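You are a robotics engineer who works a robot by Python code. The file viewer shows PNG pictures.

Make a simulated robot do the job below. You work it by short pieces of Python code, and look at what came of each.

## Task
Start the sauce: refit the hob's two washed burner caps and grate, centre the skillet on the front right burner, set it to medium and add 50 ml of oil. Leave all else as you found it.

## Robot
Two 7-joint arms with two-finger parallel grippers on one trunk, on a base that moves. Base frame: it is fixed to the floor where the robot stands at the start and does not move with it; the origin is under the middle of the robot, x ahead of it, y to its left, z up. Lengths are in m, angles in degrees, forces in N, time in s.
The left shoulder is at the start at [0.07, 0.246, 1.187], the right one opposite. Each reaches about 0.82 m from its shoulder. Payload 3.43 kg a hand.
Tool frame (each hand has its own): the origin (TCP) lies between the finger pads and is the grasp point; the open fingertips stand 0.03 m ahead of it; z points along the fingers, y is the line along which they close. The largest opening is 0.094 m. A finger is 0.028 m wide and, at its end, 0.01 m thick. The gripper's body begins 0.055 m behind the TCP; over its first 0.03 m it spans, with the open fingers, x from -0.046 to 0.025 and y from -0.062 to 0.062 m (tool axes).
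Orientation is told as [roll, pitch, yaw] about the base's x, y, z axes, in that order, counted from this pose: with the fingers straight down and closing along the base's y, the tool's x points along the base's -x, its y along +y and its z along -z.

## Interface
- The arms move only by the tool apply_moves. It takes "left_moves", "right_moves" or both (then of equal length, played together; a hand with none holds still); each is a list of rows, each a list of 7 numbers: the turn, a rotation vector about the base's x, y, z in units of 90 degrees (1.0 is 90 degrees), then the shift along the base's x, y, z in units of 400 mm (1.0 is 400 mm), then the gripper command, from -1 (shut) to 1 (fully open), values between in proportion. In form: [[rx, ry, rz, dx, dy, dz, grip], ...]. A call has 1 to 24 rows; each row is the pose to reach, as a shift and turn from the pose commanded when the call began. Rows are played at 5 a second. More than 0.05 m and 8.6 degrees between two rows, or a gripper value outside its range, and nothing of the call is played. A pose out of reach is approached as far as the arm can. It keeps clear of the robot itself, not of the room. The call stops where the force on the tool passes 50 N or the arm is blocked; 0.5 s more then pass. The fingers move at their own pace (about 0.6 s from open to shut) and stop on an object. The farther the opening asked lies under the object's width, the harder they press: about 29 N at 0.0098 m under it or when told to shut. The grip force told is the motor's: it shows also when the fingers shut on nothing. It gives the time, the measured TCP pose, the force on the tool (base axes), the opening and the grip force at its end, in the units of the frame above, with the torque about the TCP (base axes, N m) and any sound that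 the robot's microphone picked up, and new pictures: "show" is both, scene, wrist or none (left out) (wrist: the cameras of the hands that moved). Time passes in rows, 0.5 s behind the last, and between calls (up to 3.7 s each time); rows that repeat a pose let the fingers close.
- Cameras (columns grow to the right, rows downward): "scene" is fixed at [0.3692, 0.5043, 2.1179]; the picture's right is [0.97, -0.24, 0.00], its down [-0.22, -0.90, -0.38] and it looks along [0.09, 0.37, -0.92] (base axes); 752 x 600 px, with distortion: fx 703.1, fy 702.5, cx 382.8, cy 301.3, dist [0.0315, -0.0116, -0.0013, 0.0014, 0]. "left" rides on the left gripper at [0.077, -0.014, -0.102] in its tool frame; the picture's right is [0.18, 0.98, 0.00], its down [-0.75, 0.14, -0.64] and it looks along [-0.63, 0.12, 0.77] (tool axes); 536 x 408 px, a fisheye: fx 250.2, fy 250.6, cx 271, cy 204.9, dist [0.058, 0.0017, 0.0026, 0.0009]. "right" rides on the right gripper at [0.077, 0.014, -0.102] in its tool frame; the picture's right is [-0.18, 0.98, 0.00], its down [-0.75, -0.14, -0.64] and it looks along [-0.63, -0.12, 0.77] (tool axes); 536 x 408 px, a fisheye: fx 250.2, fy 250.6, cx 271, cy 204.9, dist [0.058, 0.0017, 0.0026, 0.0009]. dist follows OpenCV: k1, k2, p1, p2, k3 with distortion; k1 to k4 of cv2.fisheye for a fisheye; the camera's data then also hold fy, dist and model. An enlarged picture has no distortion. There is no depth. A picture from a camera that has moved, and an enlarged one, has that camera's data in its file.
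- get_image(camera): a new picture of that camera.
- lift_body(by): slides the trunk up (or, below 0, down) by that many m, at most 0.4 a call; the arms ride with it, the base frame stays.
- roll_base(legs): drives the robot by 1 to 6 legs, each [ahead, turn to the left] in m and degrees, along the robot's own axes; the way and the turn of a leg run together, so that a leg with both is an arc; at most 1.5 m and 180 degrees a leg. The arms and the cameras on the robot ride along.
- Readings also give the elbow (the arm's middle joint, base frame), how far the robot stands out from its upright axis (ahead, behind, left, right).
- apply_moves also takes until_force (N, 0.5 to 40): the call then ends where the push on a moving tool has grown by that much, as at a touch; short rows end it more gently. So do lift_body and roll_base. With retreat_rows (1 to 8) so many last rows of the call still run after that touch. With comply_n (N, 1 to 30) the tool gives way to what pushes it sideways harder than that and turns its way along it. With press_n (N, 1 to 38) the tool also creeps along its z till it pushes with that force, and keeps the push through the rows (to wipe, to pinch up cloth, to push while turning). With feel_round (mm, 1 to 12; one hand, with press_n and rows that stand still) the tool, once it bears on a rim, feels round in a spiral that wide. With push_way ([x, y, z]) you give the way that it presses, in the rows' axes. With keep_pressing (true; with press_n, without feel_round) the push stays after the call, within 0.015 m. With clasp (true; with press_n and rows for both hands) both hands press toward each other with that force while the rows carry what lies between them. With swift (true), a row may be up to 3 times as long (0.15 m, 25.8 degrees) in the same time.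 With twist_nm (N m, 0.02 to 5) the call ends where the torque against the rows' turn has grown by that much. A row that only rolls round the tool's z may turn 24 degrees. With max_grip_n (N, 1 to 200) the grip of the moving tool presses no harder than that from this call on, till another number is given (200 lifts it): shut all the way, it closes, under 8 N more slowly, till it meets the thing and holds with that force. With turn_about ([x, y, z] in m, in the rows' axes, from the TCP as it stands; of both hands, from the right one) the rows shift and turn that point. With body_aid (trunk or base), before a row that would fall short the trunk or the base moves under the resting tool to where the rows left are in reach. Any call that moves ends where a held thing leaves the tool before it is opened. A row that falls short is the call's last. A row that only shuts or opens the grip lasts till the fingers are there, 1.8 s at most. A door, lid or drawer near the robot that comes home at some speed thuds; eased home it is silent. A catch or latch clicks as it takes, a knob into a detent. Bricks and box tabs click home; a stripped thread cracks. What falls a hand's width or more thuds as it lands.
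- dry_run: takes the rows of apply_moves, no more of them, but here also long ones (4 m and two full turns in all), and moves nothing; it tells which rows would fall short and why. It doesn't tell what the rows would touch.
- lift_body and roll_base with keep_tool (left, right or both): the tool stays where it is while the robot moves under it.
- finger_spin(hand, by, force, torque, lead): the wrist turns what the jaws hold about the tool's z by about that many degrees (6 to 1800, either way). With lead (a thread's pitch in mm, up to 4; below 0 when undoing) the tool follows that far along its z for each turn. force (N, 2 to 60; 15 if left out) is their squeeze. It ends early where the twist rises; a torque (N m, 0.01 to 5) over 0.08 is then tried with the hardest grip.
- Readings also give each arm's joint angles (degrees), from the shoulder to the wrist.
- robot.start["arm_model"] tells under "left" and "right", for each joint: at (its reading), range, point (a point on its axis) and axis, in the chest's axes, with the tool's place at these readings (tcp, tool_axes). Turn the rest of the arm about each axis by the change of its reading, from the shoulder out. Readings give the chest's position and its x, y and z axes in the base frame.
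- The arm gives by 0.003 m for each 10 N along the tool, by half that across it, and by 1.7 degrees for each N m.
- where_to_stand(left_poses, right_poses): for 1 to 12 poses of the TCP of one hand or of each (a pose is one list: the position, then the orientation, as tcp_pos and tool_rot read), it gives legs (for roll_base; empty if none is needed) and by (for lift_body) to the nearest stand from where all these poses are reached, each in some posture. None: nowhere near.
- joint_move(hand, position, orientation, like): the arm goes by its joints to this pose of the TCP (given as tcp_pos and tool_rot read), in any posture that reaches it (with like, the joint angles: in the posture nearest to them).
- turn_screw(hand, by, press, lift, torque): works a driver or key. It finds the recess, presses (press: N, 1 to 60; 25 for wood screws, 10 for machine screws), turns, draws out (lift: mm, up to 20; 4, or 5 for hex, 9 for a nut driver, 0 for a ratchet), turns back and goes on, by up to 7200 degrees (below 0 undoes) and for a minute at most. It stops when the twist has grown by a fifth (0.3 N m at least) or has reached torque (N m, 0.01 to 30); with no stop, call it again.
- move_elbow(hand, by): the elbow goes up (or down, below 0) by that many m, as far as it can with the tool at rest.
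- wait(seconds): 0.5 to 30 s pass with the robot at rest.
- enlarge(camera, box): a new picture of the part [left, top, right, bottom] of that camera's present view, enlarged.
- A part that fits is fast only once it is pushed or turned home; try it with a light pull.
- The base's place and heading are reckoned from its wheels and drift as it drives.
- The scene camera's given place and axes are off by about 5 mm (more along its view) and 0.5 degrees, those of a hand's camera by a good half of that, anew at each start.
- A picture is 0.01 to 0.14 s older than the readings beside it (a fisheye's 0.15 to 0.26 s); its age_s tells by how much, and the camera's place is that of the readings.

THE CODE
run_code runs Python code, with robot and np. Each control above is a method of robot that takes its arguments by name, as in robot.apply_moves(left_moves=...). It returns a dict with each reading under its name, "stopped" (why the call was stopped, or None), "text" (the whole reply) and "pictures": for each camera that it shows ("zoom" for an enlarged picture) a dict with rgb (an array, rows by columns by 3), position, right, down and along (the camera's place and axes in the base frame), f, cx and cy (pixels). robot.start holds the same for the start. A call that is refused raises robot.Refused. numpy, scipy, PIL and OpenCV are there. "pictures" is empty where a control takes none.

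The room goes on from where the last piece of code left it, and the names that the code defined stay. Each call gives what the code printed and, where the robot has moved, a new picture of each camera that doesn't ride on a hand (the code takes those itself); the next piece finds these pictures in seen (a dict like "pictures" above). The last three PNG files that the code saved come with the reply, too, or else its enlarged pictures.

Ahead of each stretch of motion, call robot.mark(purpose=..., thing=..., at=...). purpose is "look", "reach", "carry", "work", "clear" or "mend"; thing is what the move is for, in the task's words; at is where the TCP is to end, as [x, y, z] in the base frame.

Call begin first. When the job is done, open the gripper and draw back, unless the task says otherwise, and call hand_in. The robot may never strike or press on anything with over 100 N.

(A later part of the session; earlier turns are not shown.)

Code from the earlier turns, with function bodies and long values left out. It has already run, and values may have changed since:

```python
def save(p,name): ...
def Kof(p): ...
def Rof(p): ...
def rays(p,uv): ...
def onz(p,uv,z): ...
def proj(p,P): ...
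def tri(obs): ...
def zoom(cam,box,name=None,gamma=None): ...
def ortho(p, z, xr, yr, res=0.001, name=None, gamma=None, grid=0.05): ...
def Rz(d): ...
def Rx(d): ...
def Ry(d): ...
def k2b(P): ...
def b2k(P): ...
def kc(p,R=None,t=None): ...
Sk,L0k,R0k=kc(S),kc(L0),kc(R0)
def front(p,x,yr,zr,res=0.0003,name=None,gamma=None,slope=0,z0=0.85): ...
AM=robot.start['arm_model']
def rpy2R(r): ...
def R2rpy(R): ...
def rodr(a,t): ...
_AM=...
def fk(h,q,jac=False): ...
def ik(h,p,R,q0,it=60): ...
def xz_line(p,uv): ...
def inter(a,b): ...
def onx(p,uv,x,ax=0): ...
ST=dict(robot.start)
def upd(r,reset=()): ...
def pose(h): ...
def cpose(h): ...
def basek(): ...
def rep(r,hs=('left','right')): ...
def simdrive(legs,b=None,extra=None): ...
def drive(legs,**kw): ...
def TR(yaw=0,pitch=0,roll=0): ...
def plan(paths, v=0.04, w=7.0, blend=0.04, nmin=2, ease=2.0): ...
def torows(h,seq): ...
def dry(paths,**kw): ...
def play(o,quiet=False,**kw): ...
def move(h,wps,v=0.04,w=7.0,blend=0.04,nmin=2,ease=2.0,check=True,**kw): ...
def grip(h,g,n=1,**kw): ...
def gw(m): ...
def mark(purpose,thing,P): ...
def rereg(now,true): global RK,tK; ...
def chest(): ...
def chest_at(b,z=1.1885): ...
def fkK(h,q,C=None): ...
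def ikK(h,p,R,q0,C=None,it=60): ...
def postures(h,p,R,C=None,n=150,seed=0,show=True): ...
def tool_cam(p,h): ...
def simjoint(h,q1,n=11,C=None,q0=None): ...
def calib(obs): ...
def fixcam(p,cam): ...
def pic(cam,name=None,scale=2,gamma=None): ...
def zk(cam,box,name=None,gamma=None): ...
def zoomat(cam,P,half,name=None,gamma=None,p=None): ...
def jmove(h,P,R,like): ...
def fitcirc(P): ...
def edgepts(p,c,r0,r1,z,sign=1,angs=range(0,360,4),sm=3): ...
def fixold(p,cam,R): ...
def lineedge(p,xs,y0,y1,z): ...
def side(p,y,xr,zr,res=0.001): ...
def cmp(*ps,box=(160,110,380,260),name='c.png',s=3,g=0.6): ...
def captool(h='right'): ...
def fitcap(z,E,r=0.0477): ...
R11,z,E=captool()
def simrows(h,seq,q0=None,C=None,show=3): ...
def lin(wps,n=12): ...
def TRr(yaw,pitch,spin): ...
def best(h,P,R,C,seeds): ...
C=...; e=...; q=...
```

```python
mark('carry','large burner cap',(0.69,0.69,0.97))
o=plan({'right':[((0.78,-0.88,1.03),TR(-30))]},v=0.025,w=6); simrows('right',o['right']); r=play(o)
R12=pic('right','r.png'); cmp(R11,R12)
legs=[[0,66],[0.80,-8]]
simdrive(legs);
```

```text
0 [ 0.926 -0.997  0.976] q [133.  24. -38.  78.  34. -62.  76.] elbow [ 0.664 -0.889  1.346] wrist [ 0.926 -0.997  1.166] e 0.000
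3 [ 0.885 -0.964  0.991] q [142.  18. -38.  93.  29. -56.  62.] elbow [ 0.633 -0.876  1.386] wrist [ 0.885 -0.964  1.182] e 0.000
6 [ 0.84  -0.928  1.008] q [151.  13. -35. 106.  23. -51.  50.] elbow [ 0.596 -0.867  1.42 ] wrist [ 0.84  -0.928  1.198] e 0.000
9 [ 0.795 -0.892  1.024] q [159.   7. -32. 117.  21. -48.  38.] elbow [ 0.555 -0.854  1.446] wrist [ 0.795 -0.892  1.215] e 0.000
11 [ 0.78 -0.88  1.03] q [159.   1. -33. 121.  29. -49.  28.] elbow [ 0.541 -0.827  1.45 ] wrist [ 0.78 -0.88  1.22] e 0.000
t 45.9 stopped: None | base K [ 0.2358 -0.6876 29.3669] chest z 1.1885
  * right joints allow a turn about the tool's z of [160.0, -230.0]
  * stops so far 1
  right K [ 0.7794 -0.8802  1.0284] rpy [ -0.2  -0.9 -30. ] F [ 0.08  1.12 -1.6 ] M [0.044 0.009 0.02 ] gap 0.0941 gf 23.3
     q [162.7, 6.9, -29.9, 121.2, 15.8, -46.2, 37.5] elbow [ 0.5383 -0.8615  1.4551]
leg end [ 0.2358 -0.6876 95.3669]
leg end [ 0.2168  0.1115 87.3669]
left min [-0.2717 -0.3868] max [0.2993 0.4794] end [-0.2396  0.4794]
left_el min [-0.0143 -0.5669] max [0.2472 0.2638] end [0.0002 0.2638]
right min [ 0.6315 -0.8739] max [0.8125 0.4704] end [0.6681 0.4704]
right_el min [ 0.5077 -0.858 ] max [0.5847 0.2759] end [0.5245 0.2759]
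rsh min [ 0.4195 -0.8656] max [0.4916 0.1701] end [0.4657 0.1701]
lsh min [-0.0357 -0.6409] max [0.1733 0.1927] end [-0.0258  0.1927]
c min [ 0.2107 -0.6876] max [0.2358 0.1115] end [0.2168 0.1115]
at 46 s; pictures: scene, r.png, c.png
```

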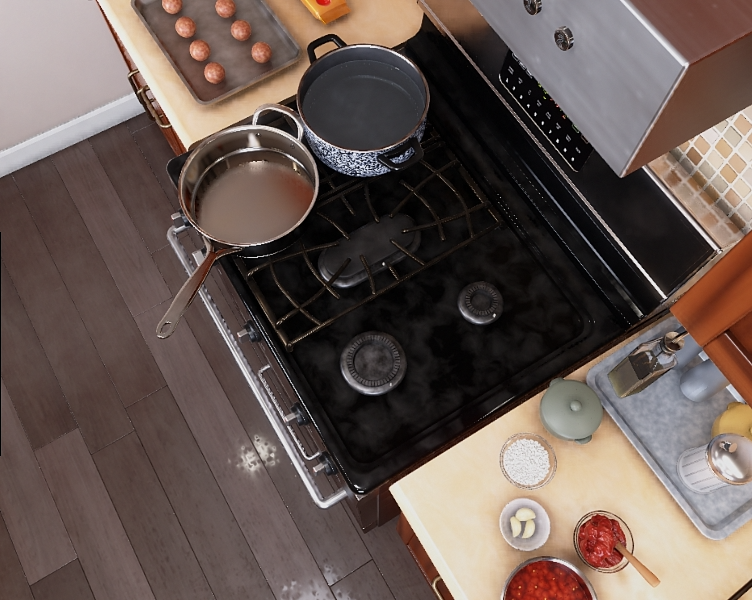

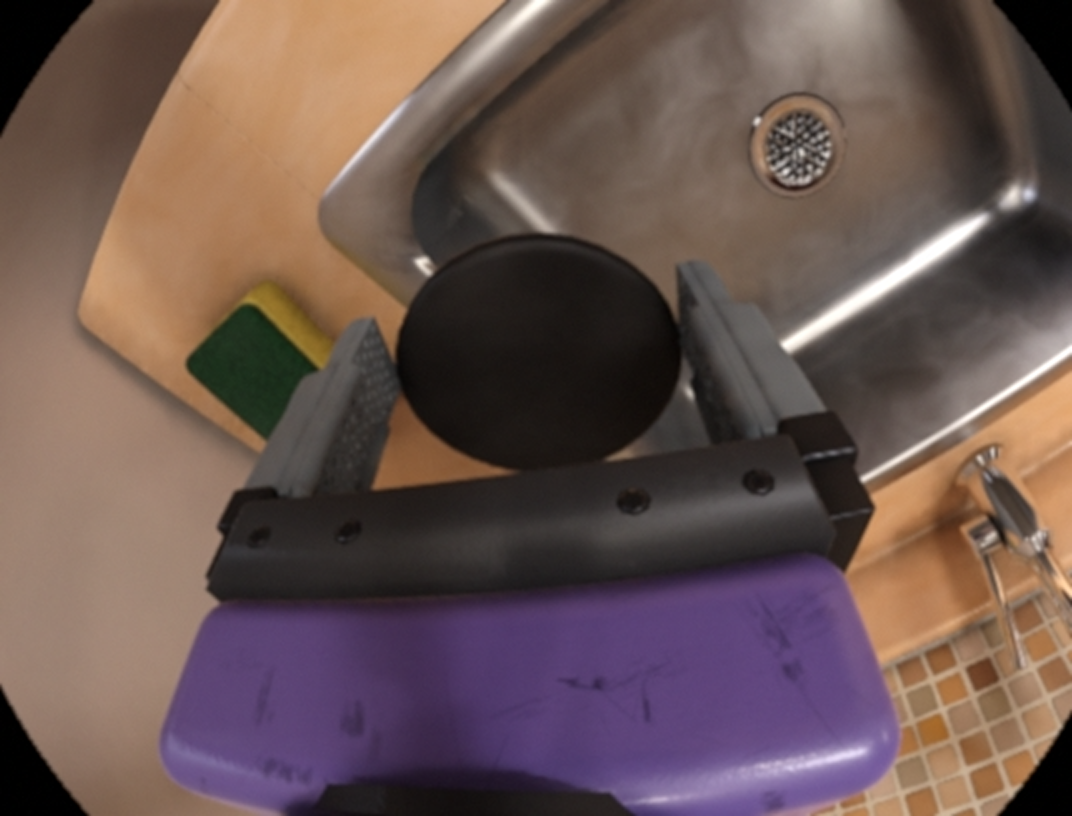

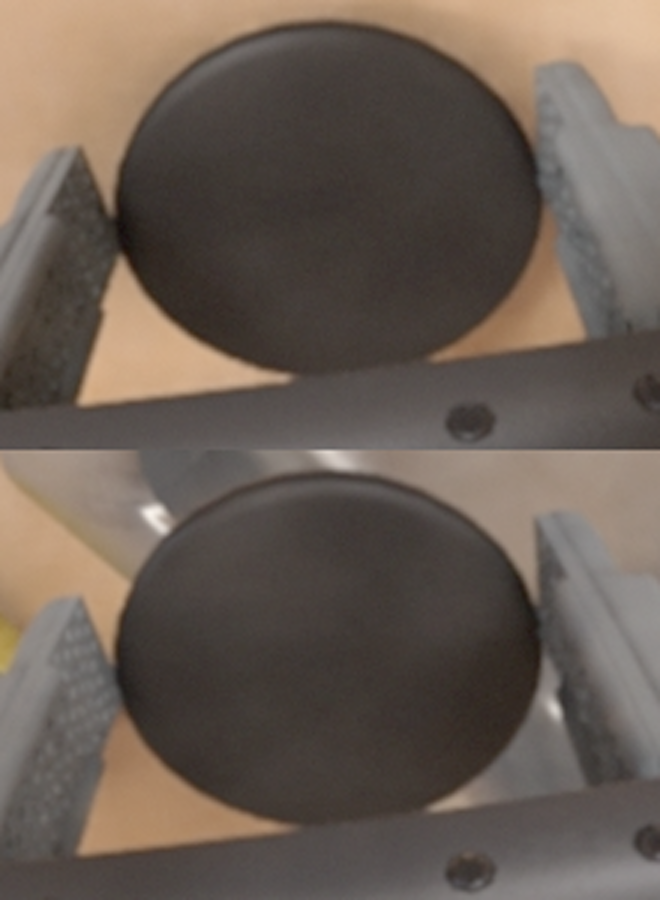

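```python
r=drive(legs)
R13=pic('right','r.png'); L13=pic('left','l.png',1); ortho(R13,0.914,(0.4,1.2),(-0.3,0.9),0.001,'o1.png',0.7,0.1);
```

```text
t 53.3 stopped: None | base K [ 0.264   0.1223 83.1669] chest z 1.189
  * stops so far 1
  left K [-0.1677  0.5193  1.2002] rpy [ 0.  -0.1 83. ] F [-0.46  0.22  0.7 ] M [ 0.07  -0.008  0.01 ] gap 0.0939 gf 0.2
     q [169.8, -9.6, -49.3, 109.7, 39.3, -84.8, -28.8] elbow [0.0634 0.2883 1.469 ]
  right K [0.7378 0.4464 1.0293] rpy [-0.2 -1.  24.1] F [ 0.17  0.27 -2.8 ] M [-0.031  0.039  0.02 ] gap 0.0941 gf 22.9
     q [162.8, 6.8, -30.0, 121.3, 15.8, -46.3, 37.5] elbow [0.5797 0.2642 1.4548]
at 53 s; pictures: scene, r.png, l.png, o1.png
```

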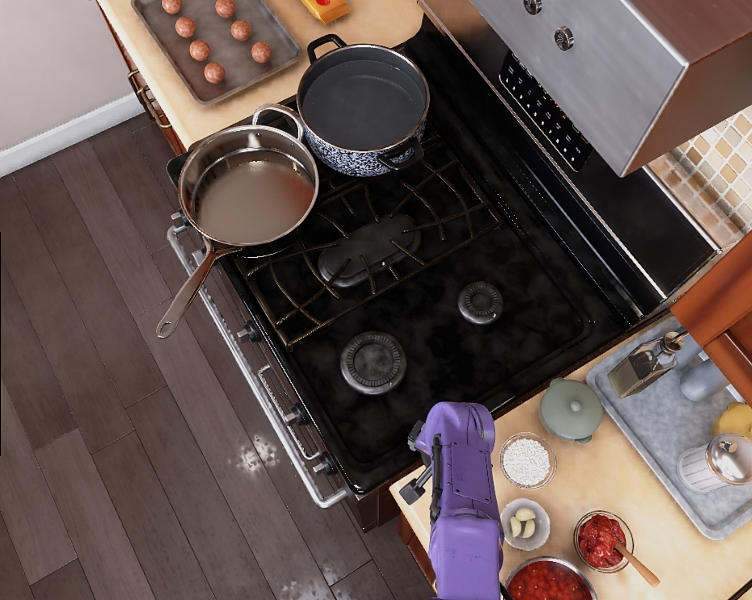

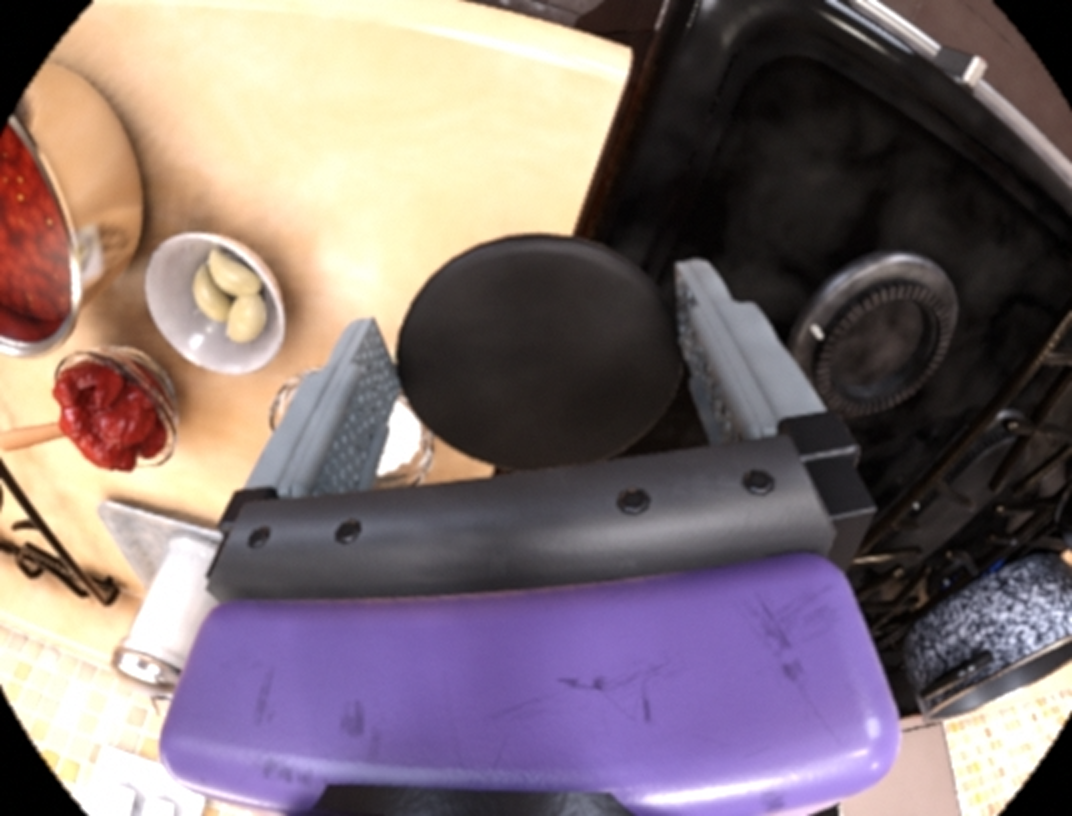

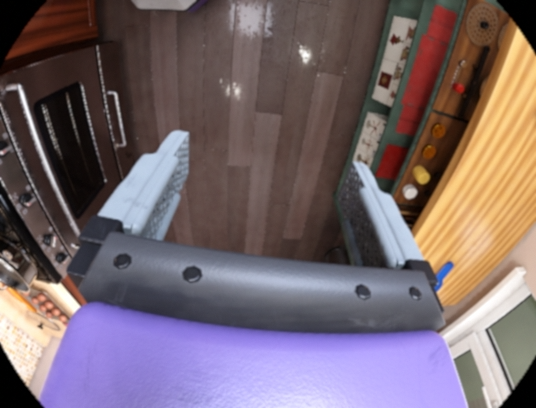

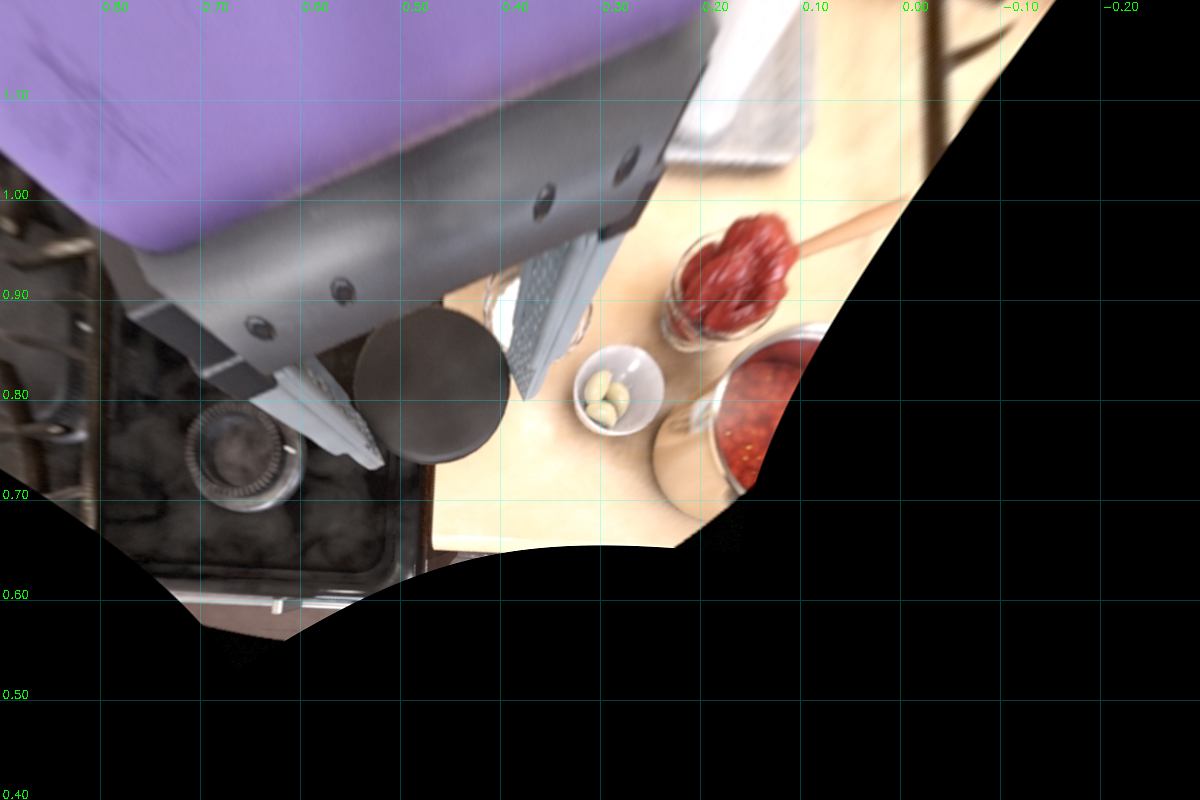

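```python
A=[onz(Sk,(389.5,487),0.91),onz(Sk,(373,363),0.922),onz(Sk,(525,523),0.945),onz(Sk,(392,383.5),0.93),onz(Sk,(385,264),0.93)]
B=[onz(R13,(316,24),0.91),onz(R13,(438,166),0.922),onz(R13,(107.5,151),0.945),onz(R13,(408.5,165.5),0.93),onz(R13,(458,253),0.93)]
print(np.array(A),np.array(B))
rereg([B[0],B[2],B[3],B[4],(0.90,0.456,0)],[A[0],A[2],A[3],A[4],(0.847,0.500,0)])
print(basek(),pose('right')[0])
R13=pic('right'); L13=pic('left'); ortho(R13,0.914,(0.4,1.2),(-0.3,0.9),0.001,'o1.png',0.7,0.1); ortho(L13,0.0,(-1.0,0.8),(0.0,2.4),0.0025,'o2.png',0.7,0.1);
zb1=zoomat('right',(0.69,0.695,0.925),50,'z1.png',0.55,R13)
```

```text
[[0.6006 0.4986 0.91  ]
 [0.6878 0.6949 0.922 ]
 [0.7523 0.3349 0.945 ]
 [0.6954 0.6435 0.93  ]
 [0.806  0.8462 0.93  ]] [[0.6507 0.4678 0.91  ]
 [0.7367 0.6418 0.922 ]
 [0.7849 0.3058 0.945 ]
 [0.7438 0.5976 0.93  ]
 [0.8587 0.7894 0.93  ]]
rot -2.215391697533879 res [[-0.0053, -0.0051], [0.0058, -0.0126], [0.0021, 0.0063], [0.0056, 0.0128], [-0.0082, -0.0014]]
[ 0.2325  0.1437 85.3823] [0.6935 0.4859 1.0293]
at 53 s; pictures: o1.png, o2.png, z1.png
```

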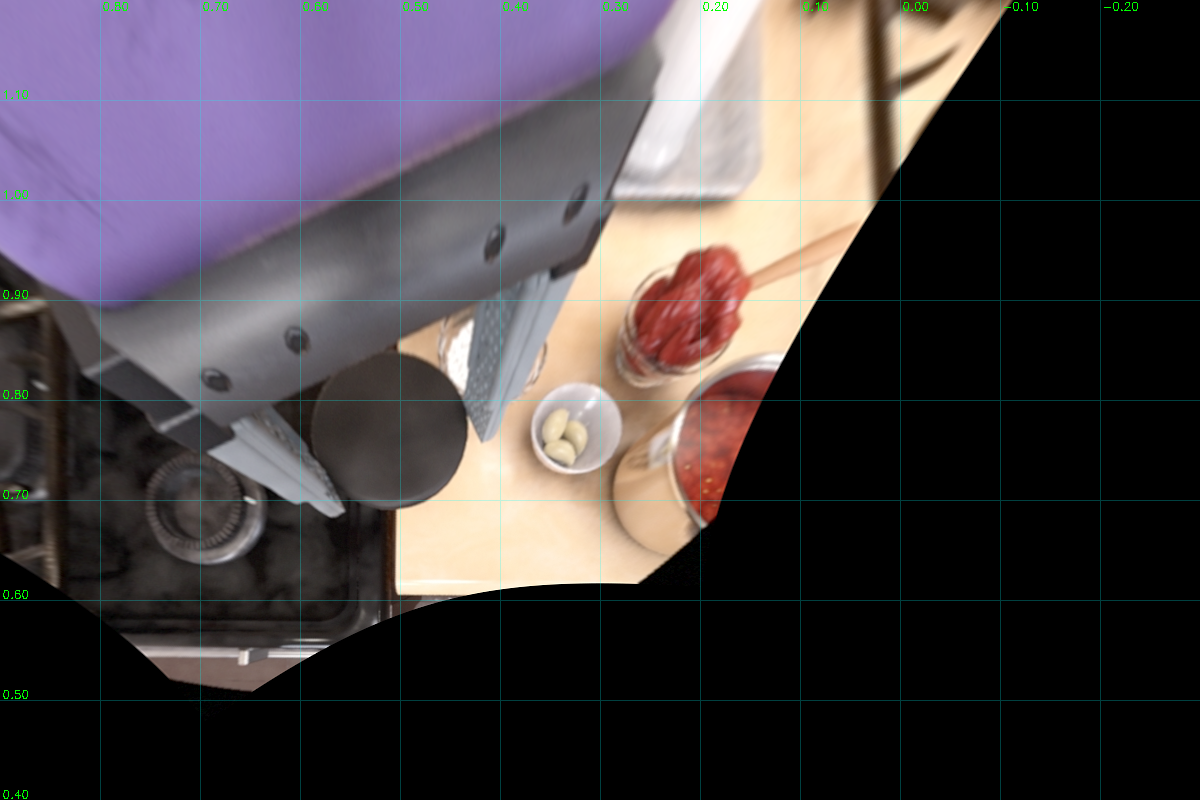

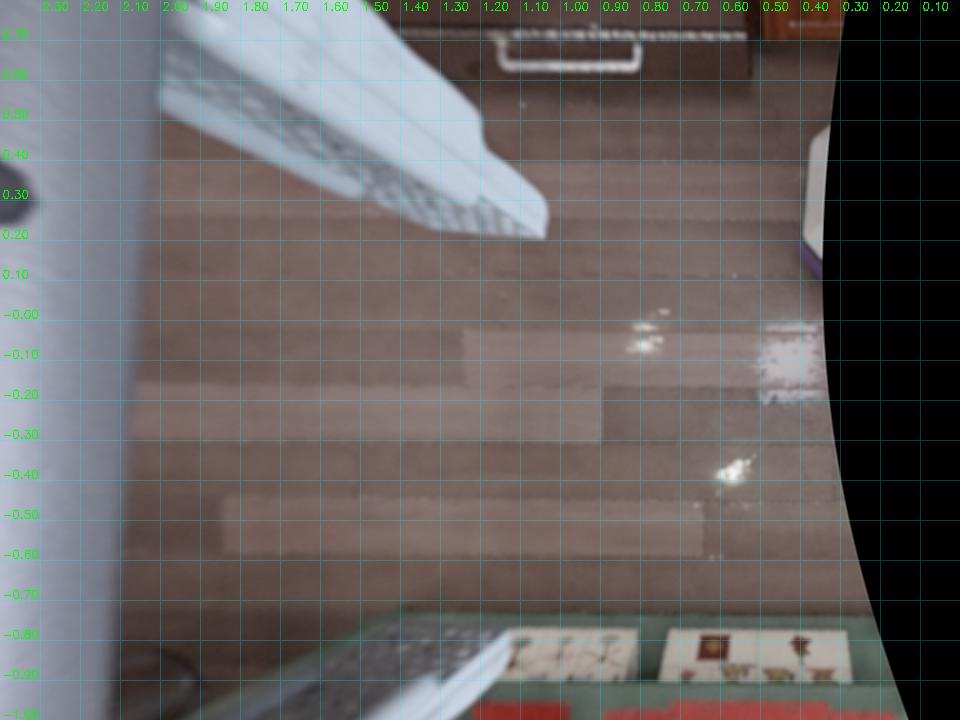

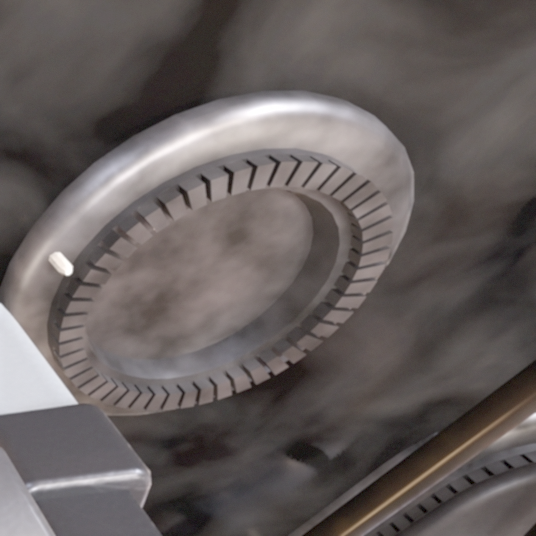

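```python
mark('carry','large burner cap',(0.708,0.69,0.95))
wp=[((0.70,0.60,1.02),TR(100)),((0.705,0.685,1.0),TR(172))]
o=plan({'right':wp},w=7.2); simrows('right',o['right'],show=6); assert dry({'right':wp},w=7.2)
r=play(o); assert not r['stopped']
r=drive([[0.19,0],[0.025,-25]],keep_tool='right')
R14=pic('right','r.png'); L14=pic('left','l.png',2); ortho(R14,0.914,(0.4,1.2),(0.1,1.3),0.001,'o1.png',0.6,0.1);
```

```text
0 [0.694 0.489 1.029] q [159.   1. -33. 121.  27. -47.  27.] elbow [0.515 0.318 1.45 ] wrist [0.69  0.488 1.219] e 0.000
6 [0.697 0.55  1.024] q [154.  10. -24. 108.  15. -51.   3.] elbow [0.56  0.333 1.432] wrist [0.696 0.549 1.214] e 0.000
12 [0.701 0.611 1.017] q [147.  20. -13.  94.   4. -58. -23.] elbow [0.604 0.354 1.4  ] wrist [0.701 0.611 1.207] e 0.000
18 [0.704 0.66  1.006] q [138.  28.  -1.  80.  -6. -66. -54.] elbow [0.636 0.375 1.358] wrist [0.704 0.66  1.196] e 0.000
22 [0.705 0.685 1.   ] q [132.  30.   7.  72.  -9. -71. -71.] elbow [0.645 0.388 1.334] wrist [0.705 0.685 1.19 ] e 0.000
dry 23 rows: every row is in reach
t 58.3 stopped: None | base K [ 0.2325  0.1436 85.3823] chest z 1.1878
  * right joints allow a turn about the tool's z of [280.0, -120.0]
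  * stops so far 1
  right K [0.704  0.685  0.9987] rpy [ -0.1   0.3 171.9] F [ 0.17 -0.65 -1.8 ] M [ 0.025 -0.026  0.01 ] gap 0.0941 gf 23.6
     q [130.7, 34.9, 12.9, 72.5, -16.7, -73.3, -66.1] elbow [0.6584 0.3796 1.3229]
t 66.8 stopped: None | base K [ 0.2566  0.3575 60.9823] chest z 1.1875
  * stops so far 1
  left K [0.0027 0.8865 1.2002] rpy [ 0.2  0.2 61.4] F [-0.62 -0.48  0.4 ] M [-0.009  0.053  0.04 ] gap 0.0939 gf 0.0
     q [170.0, -9.6, -49.0, 109.7, 38.8, -84.6, -28.2] elbow [0.1306 0.5846 1.4695]
  right K [0.6986 0.6941 0.9985] rpy [  0.2   0.  173. ] F [-0.78  0.17 -2.8 ] M [-0.032 -0.054  0.01 ] gap 0.0941 gf 22.6
     q [142.2, 19.1, 17.5, 102.1, -19.1, -57.8, -69.2] elbow [0.6725 0.4247 1.3884]
at 67 s; pictures: scene, r.png, l.png, o1.png
```

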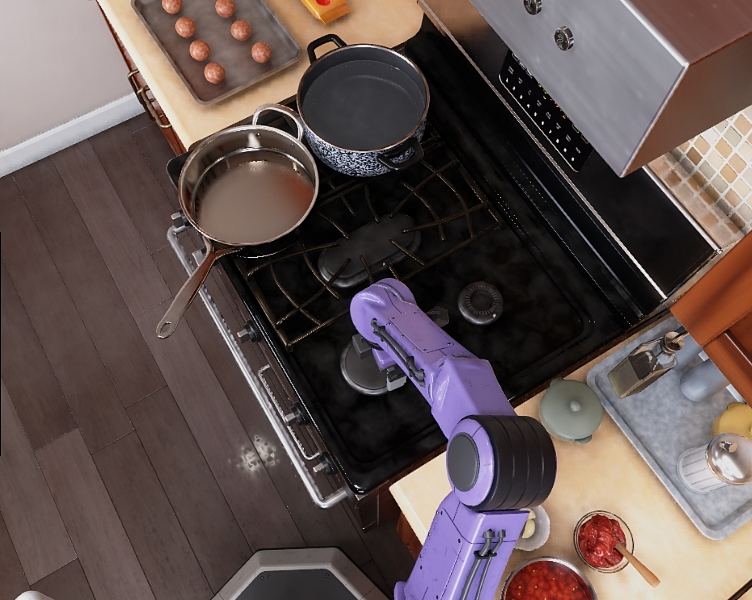

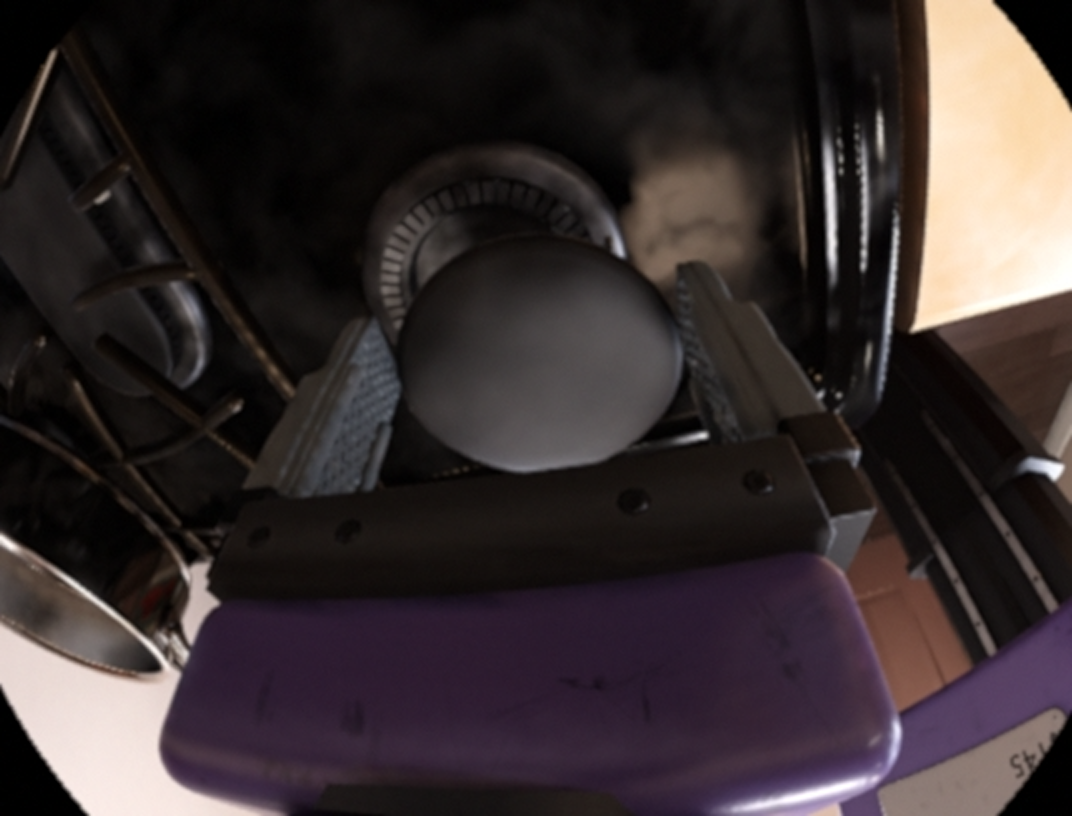

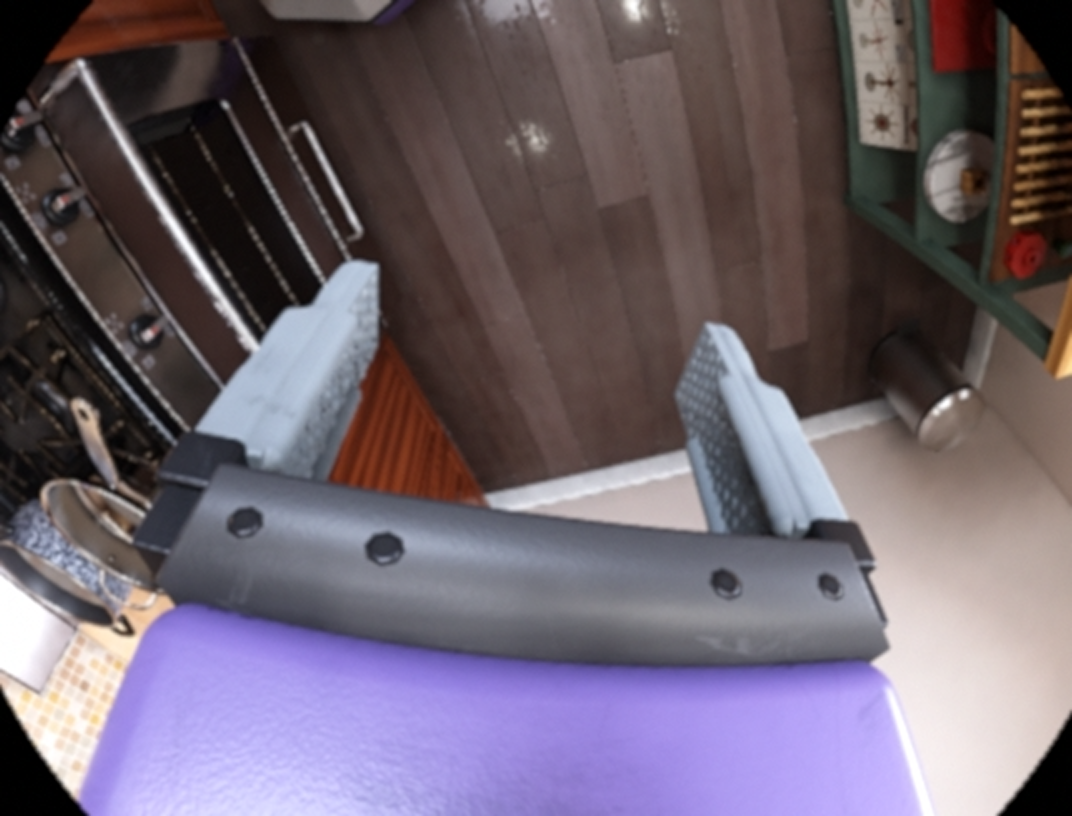

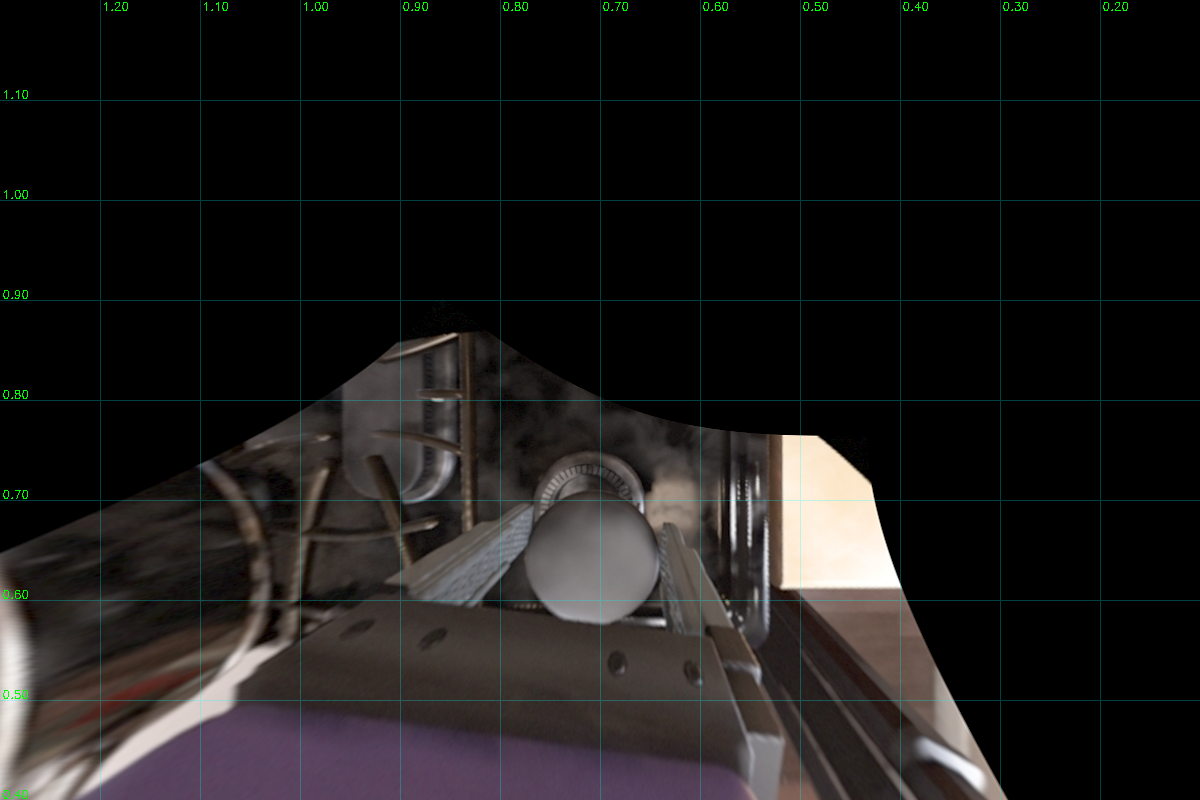

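```python
zb2=zk('right',(170,60,330,200),'z1.png',0.5)
ortho(zb2,0.918,(0.60,0.77),(0.62,0.80),0.0002,'o1.png',0.5,0.02);
print('handle end',tri([(Sk,(166,328)),(L14,(41,207))]),'handle root',tri([(Sk,(213,254)),(L14,(55,238))]))
zkn=zk('left',(0,45,60,130)); front(zkn,0.555,(0.53,0.80),(0.76,0.92),0.00027,'z3.png',0.7);
```

```text
handle end (array([0.414 , 0.8937, 1.0447]), [0.0052, 0.0052]) handle root (array([0.5395, 0.9918, 1.0038]), [0.0003, 0.0003])
at 67 s; pictures: z1.png, o1.png, z3.png
```

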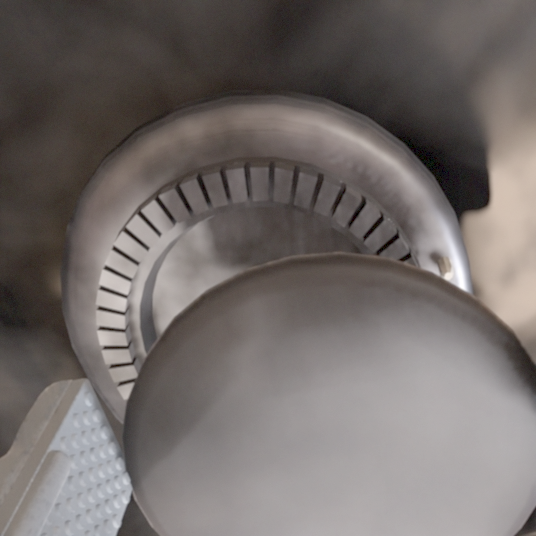

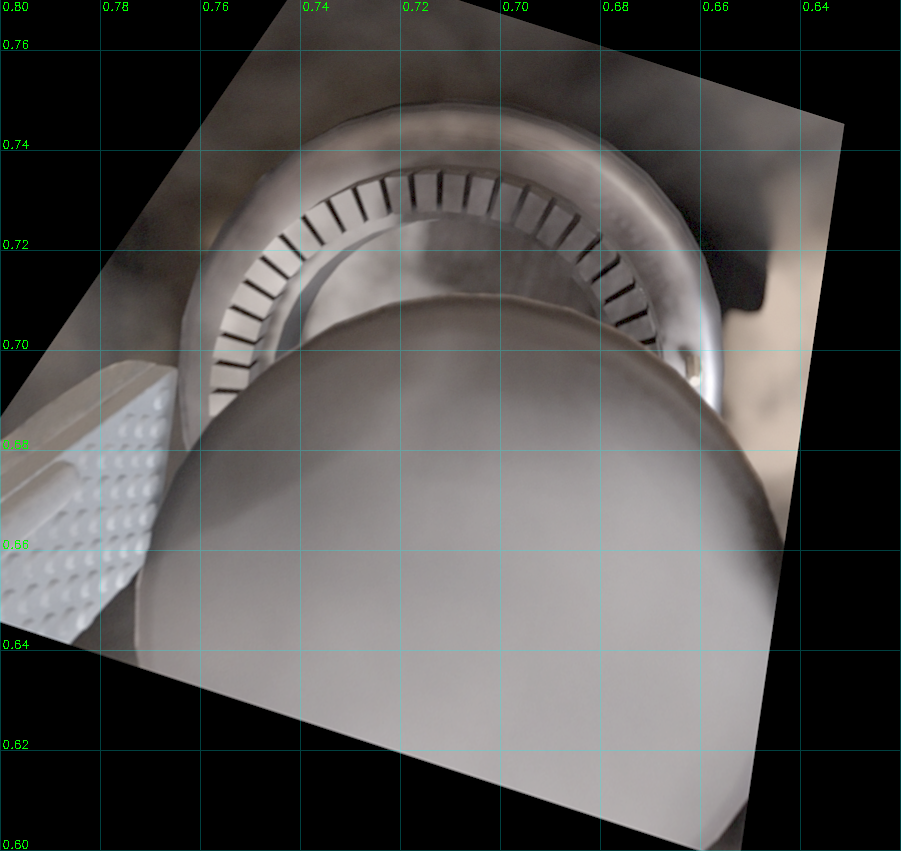

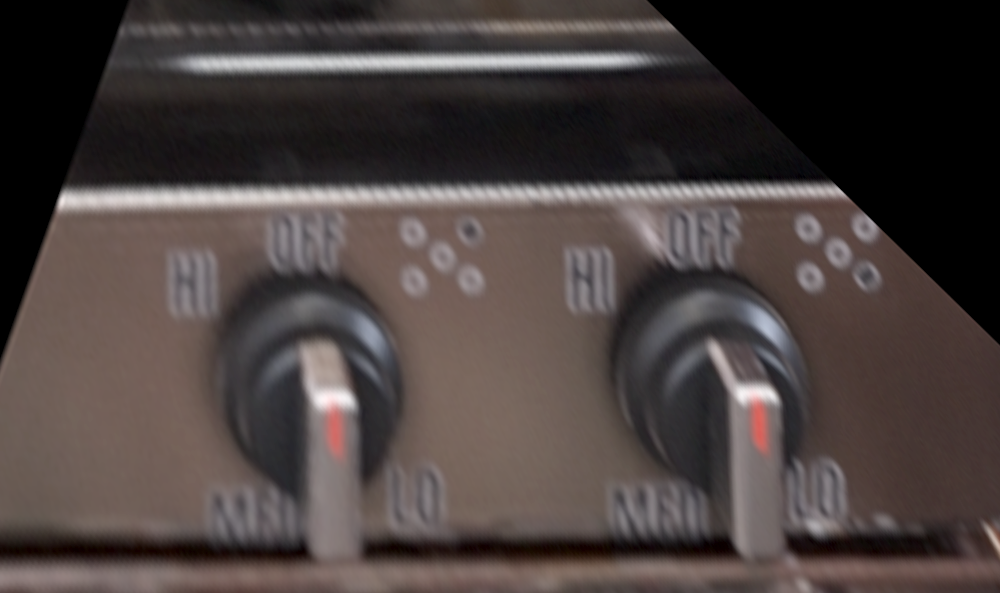

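```python
FB=np.array([0.688,0.713])
def dirv(a): return np.array([np.cos(np.radians(a)),np.sin(np.radians(a)),0])
RL=TRr(15,-53,-90); print(RL)
tipL=np.r_[FB,0.955]-0.075*dirv(15); PL=tipL-0.03*RL[:,2]
PR=np.r_[FB,0.972]-0.018*dirv(195)
paths={'left':[((0.33,0.72,1.10),TRr(30,-30,-55),-1),(PL,RL,-1)],'right':[((PR+pose('right')[0])/2,TR(184)),(PR,TR(195))]}
o=plan(paths,blend=0.1); simrows('left',o['left']); simrows('right',o['right'],show=10); dry(paths,blend=0.1)
```

```text
[[ 0.2588 -0.5813  0.7714]
 [-0.9659 -0.1558  0.2067]
 [-0.     -0.7986 -0.6018]]
0 [0.011 0.882 1.198] q [159. -15. -58. 108.  54. -91. -35.] elbow [0.175 0.616 1.449] wrist [0.001 0.896 1.385] e 0.014
3 [0.105 0.834 1.169] q [159. -15. -49. 114.  64. -89. -28.] elbow [0.179 0.617 1.447] wrist [0.037 0.899 1.332] e 0.076
6 [0.207 0.782 1.138] q [159. -15. -33. 124.  75. -74. -29.] elbow [0.187 0.618 1.444] wrist [0.106 0.878 1.247] e 0.129
9 [0.31  0.734 1.105] q [159. -15.  -2. 137. 109. -43. -53.] elbow [0.201 0.614 1.438] wrist [0.214 0.782 1.148] e 0.144
12 [0.415 0.71  1.059] q [158.  18.  40. 138.  77.  22. -38.] elbow [0.072 0.681 1.441] wrist [0.32  0.673 1.214] e 0.011
15 [0.521 0.696 1.007] q [129.  12.  51. 125.  31.  39.  -3.] elbow [0.156 0.761 1.356] wrist [0.39  0.657 1.139] e 0.000
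18 [0.592 0.687 0.973] q [113.   4.  55. 112.  16.  45.   5.] elbow [0.208 0.776 1.288] wrist [0.446 0.648 1.087] e 0.000
0 [0.699 0.694 0.998] q [142.  19.  17. 102. -19. -58. -69.] elbow [0.674 0.427 1.388] wrist [0.699 0.695 1.188] e 0.000
10 [0.702 0.707 0.984] q [138.  21.  20.  99. -23. -58. -79.] elbow [0.686 0.436 1.372] wrist [0.702 0.707 1.174] e 0.000
18 [0.705 0.718 0.972] q [134.  22.  23.  96. -26. -59. -87.] elbow [0.695 0.444 1.356] wrist [0.705 0.718 1.162] e 0.000
dry 19 rows: left hand would fall short: row 3, 4, 5, 6, 7, 8, 9, 10, 11, 12, 13, 14, 15, 16, 17, 18, 19 (row 3: the arm would meet the robot's body; short by 0.021 m and 2.0 degrees; another posture of the arm reaches the last pose; with body_aid the robot looks for a place from which the rows are in reach)
at 67 s; pictures: scene
```

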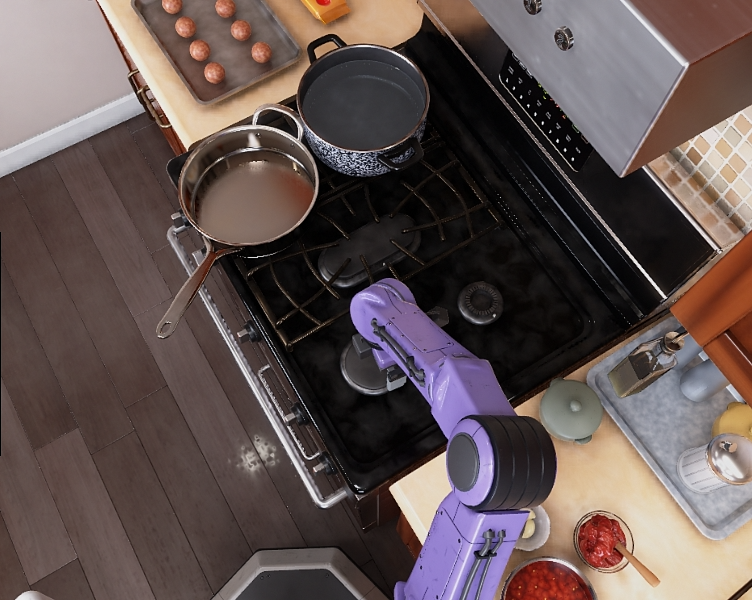

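```python
PLi=np.array([0.55,0.675,1.06])
sol=postures('left',PLi,RL,n=80)
for seed in ([125,0,50,115,20,45,5],[125,0,50,115,10,-45,5]):
    qt,e=ikK('left',PLi,RL,seed); print(qt,e); simjoint('left',qt)
```

```text
[ 154.   -6.   45.  125. -156.  -26. -113.] elbow [0.191 0.639 1.434]
[ 148.   -1.   48.  125. -145.  -29. -128.] elbow [0.18  0.673 1.422]
[ 134.   10.   56.  125. -130.  -39. -151.] elbow [0.158 0.741 1.378]
[ 121.   17.   65.  125. -124.  -50. -164.] elbow [0.143 0.785 1.324]
[  61.   20.  109.  125. -121.  -89.  164.] elbow [0.13  0.794 1.061]
[  49.   15.  118.  125. -124.  -97.  157.] elbow [0.138 0.758 1.009]
[  31.    4.  129.  125. -131. -106.  144.] elbow [0.158 0.682 0.95 ]
[159. -12.  43. 125.   0.  24.  72.] elbow [0.201 0.605 1.441]
[144.   2.  50. 125.  24.  32.  29.] elbow [0.174 0.693 1.413]
[114.  20.  70. 125.  29.  55. -19.] elbow [0.136 0.802 1.291]
[ 93.  24.  86. 125.  22.  70. -39.] elbow [0.126 0.824 1.198]
[ 66.  22. 106. 125.   9.  87. -64.] elbow [0.128 0.803 1.08 ]
[ 53.  17. 115. 125.   0.  94. -77.] elbow [0.135 0.773 1.027]
[  12.  -15.  137.  125.  -36.  110. -128.] elbow [0.193 0.563 0.923]
[133.1577  10.4615  56.5615 124.8093  30.046   40.4025   6.7905] 2.364006460627612e-06
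0.00 tcp [0.003 0.887 1.2  ] z [-0.01  0.   -1.  ] cam [-0.033  0.819  1.302] wrist [0.004 0.887 1.39 ] elbow [0.131 0.586 1.469]
0.10 tcp [0.065 0.919 1.15 ] z [ 0.02  0.04 -1.  ] cam [0.026 0.847 1.248] wrist [0.061 0.911 1.339] elbow [0.136 0.608 1.463]
0.20 tcp [0.131 0.934 1.1  ] z [ 0.06  0.08 -0.99] cam [0.089 0.858 1.193] wrist [0.119 0.919 1.289] elbow [0.141 0.628 1.456]
0.30 tcp [0.2   0.933 1.055] z [ 0.13  0.11 -0.98] cam [0.152 0.853 1.142] wrist [0.175 0.911 1.242] elbow [0.145 0.647 1.448]
0.40 tcp [0.269 0.915 1.017] z [ 0.22  0.14 -0.97] cam [0.216 0.833 1.099] wrist [0.227 0.89  1.201] elbow [0.149 0.665 1.438]
0.50 tcp [0.335 0.886 0.991] z [ 0.32  0.15 -0.94] cam [0.277 0.8   1.067] wrist [0.274 0.857 1.169] elbow [0.153 0.681 1.428]
0.60 tcp [0.396 0.846 0.978] z [ 0.43  0.16 -0.89] cam [0.334 0.759 1.048] wrist [0.315 0.816 1.148] elbow [0.156 0.696 1.418]
0.70 tcp [0.45  0.802 0.98 ] z [ 0.53  0.16 -0.83] cam [0.386 0.712 1.044] wrist [0.349 0.771 1.138] elbow [0.158 0.71  1.407]
0.80 tcp [0.494 0.756 0.995] z [ 0.62  0.17 -0.76] cam [0.43  0.664 1.056] wrist [0.376 0.724 1.14 ] elbow [0.158 0.723 1.396]
0.90 tcp [0.528 0.713 1.022] z [ 0.71  0.18 -0.68] cam [0.466 0.618 1.082] wrist [0.394 0.678 1.152] elbow [0.158 0.735 1.385]
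1.00 tcp [0.55  0.675 1.06 ] z [ 0.77  0.21 -0.6 ] cam [0.491 0.58  1.121] wrist [0.403 0.636 1.174] elbow [0.157 0.746 1.373]
[139.6205   5.9105  52.6248 124.8137  27.6439  35.3086  18.2708] 3.050386799323955e-05
0.00 tcp [0.003 0.887 1.2  ] z [-0.01  0.   -1.  ] cam [-0.033  0.819  1.302] wrist [0.004 0.887 1.39 ] elbow [0.131 0.586 1.469]
0.10 tcp [0.062 0.918 1.155] z [ 0.01  0.05 -1.  ] cam [0.025 0.845 1.253] wrist [0.06  0.908 1.345] elbow [0.136 0.604 1.464]
0.20 tcp [0.126 0.934 1.111] z [ 0.05  0.1  -0.99] cam [0.087 0.856 1.204] wrist [0.116 0.916 1.3  ] elbow [0.141 0.621 1.458]
0.30 tcp [0.192 0.935 1.071] z [ 0.11  0.14 -0.98] cam [0.15  0.852 1.158] wrist [0.171 0.909 1.258] elbow [0.146 0.636 1.452]
0.40 tcp [0.26  0.922 1.036] z [ 0.19  0.17 -0.97] cam [0.213 0.835 1.117] wrist [0.223 0.89  1.22 ] elbow [0.151 0.651 1.444]
0.50 tcp [0.325 0.896 1.011] z [ 0.29  0.19 -0.94] cam [0.274 0.806 1.086] wrist [0.27  0.86  1.189] elbow [0.155 0.664 1.437]
0.60 tcp [0.386 0.86  0.997] z [ 0.39  0.2  -0.9 ] cam [0.331 0.767 1.066] wrist [0.311 0.822 1.167] elbow [0.159 0.676 1.429]
0.70 tcp [0.441 0.816 0.994] z [ 0.5   0.2  -0.84] cam [0.383 0.722 1.059] wrist [0.346 0.778 1.155] elbow [0.162 0.688 1.421]
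0.80 tcp [0.487 0.768 1.005] z [ 0.6   0.2  -0.77] cam [0.428 0.673 1.066] wrist [0.373 0.73  1.152] elbow [0.164 0.698 1.413]
0.90 tcp [0.524 0.72  1.027] z [ 0.69  0.2  -0.69] cam [0.465 0.624 1.087] wrist [0.392 0.682 1.159] elbow [0.166 0.708 1.405]
1.00 tcp [0.55  0.675 1.06 ] z [ 0.77  0.21 -0.6 ] cam [0.491 0.58  1.121] wrist [0.403 0.636 1.174] elbow [0.166 0.718 1.397]
at 67 s; pictures: none, as the robot has not moved
```

```python
def simrows(h,seq,q0=None,C=None,show=3):
    q=np.array(ST[h+'_joint angles'] if q0 is None else q0,float); out=[]; rg0=_AM[h]['rg'].copy()
    for i,(p,R,g) in enumerate(seq):
        _AM[h]['rg']=np.c_[np.minimum(rg0[:,0],q-2),np.maximum(rg0[:,1],q+2)]
        q,e=ikK(h,p,R,q,C); pts=fkK(h,q,C)[2]; out.append((q,pts,e))
        if show and (i%show==0 or i==len(seq)-1): print(i,np.round(p,3),'q',q.round(0),'elbow',pts[3].round(3),'wrist',pts[5].round(3),'e %.3f'%e)
    _AM[h]['rg']=rg0
    return out
for h in _AM: _AM[h]['rg'][0,1]=165
wl=[((0.27,1.0,1.20),TRr(45,-20,-40),-1),((0.52,0.84,1.17),TRr(25,-42,-75),-1),((0.565,0.70,1.06),RL),(PL,RL,-1)]
o=plan({'left':wl},blend=0.12); simrows('left',o['left']); dry({'left':wl},blend=0.12)
```

```text
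0 [0.012 0.89  1.2  ] q [170. -10. -48. 109.  40. -85. -27.] elbow [0.133 0.586 1.468] wrist [0.011 0.889 1.39 ] e 0.000
3 [0.111 0.933 1.2  ] q [166. -13. -39. 105.  51. -83. -12.] elbow [0.16  0.596 1.46 ] wrist [0.09  0.916 1.388] e 0.000
6 [0.219 0.973 1.199] q [161. -15. -29.  97.  58. -76.   4.] elbow [0.183 0.609 1.448] wrist [0.179 0.938 1.382] e 0.000
9 [0.323 0.962 1.193] q [163. -15. -15.  97.  57. -64.  17.] elbow [0.186 0.601 1.449] wrist [0.26  0.918 1.366] e 0.002
12 [0.421 0.903 1.181] q [163. -15.  -0.  97.  57. -51.  27.] elbow [0.193 0.598 1.446] wrist [0.342 0.878 1.336] e 0.024
15 [0.506 0.834 1.158] q [162.   2.  28. 108.   4. -19.  66.] elbow [0.132 0.637 1.455] wrist [0.391 0.784 1.3  ] e 0.000
18 [0.549 0.752 1.097] q [158.  -5.  36. 116.   4.   6.  66.] elbow [0.173 0.632 1.445] wrist [0.413 0.708 1.223] e 0.000
21 [0.581 0.697 1.008] q [144. -15.  40. 115.   1.  28.  62.] elbow [0.242 0.649 1.398] wrist [0.435 0.657 1.123] e 0.000
23 [0.592 0.687 0.973] q [135. -15.  41. 112.   4.  34.  51.] elbow [0.258 0.678 1.364] wrist [0.446 0.648 1.087] e 0.000
dry 24 rows: every row is in reach
at 67 s; pictures: scene
```

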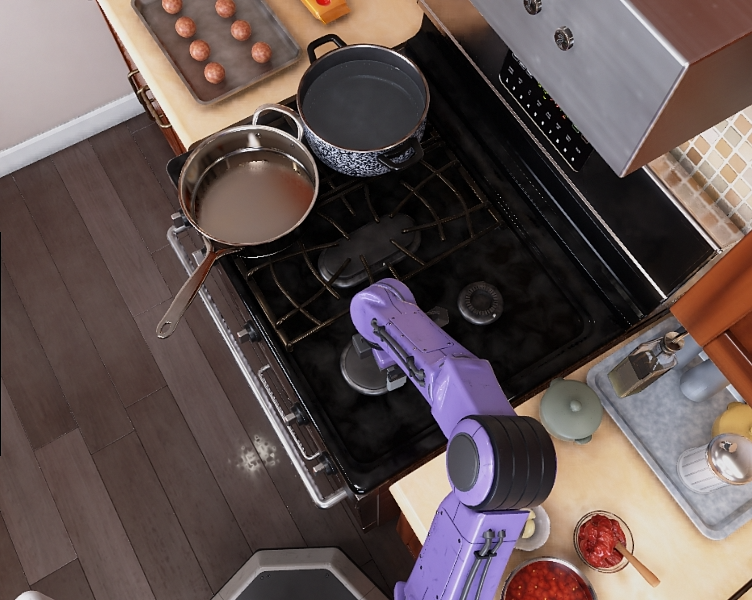

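```python
mark('reach','large burner cap',np.r_[FB,0.92]-0.03*RL[:,2])
o=plan({'left':wl},blend=0.12)
o['right']=plan({'right':[(PR,TR(195))]},nmin=24,ease=6)['right']
print(robot.dry_run(left_moves=torows('left',o['left']),right_moves=torows('right',o['right']))['text'])
r=play(o)
R15=pic('right'); L15=pic('left','l.png',2,0.6)
zb3=zk('right',(170,70,360,250),None,0.5)
ortho(zb3,0.914,(0.60,0.77),(0.62,0.80),0.0002,'o1.png',0.5,0.02);
zl3=zoomat('left',np.r_[FB,0.925],75,'z1.png',0.5,L15)
```

```text
every row is in reach
t 72.0 stopped: None | base K [ 0.2566  0.3575 60.9823] chest z 1.1872
  * left joints allow a turn about the tool's z of [40.0, -280.0]
  * right joints allow a turn about the tool's z of [200.0, -110.0]
  * stops so far 1
  left K [0.5938 0.686  0.9724] rpy [-52.9   0.  104.9] F [ 0.77  0.24 -0.1 ] M [-0.011  0.043  0.03 ] gap 0.0 gf 23.1
     q [123.3, -3.8, 47.9, 111.6, 13.2, 39.1, 23.6] elbow [0.2331 0.7363 1.3308]
  right K [0.7049 0.7187 0.9722] rpy [   0.     0.3 -165.2] F [-0.54  0.32 -1.9 ] M [-0.012 -0.008 -0.02 ] gap 0.0941 gf 22.9
     q [133.7, 21.5, 22.8, 95.8, -25.7, -59.4, -87.0] elbow [0.6963 0.4439 1.3582]
at 72 s; pictures: scene, l.png, o1.png, z1.png
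```

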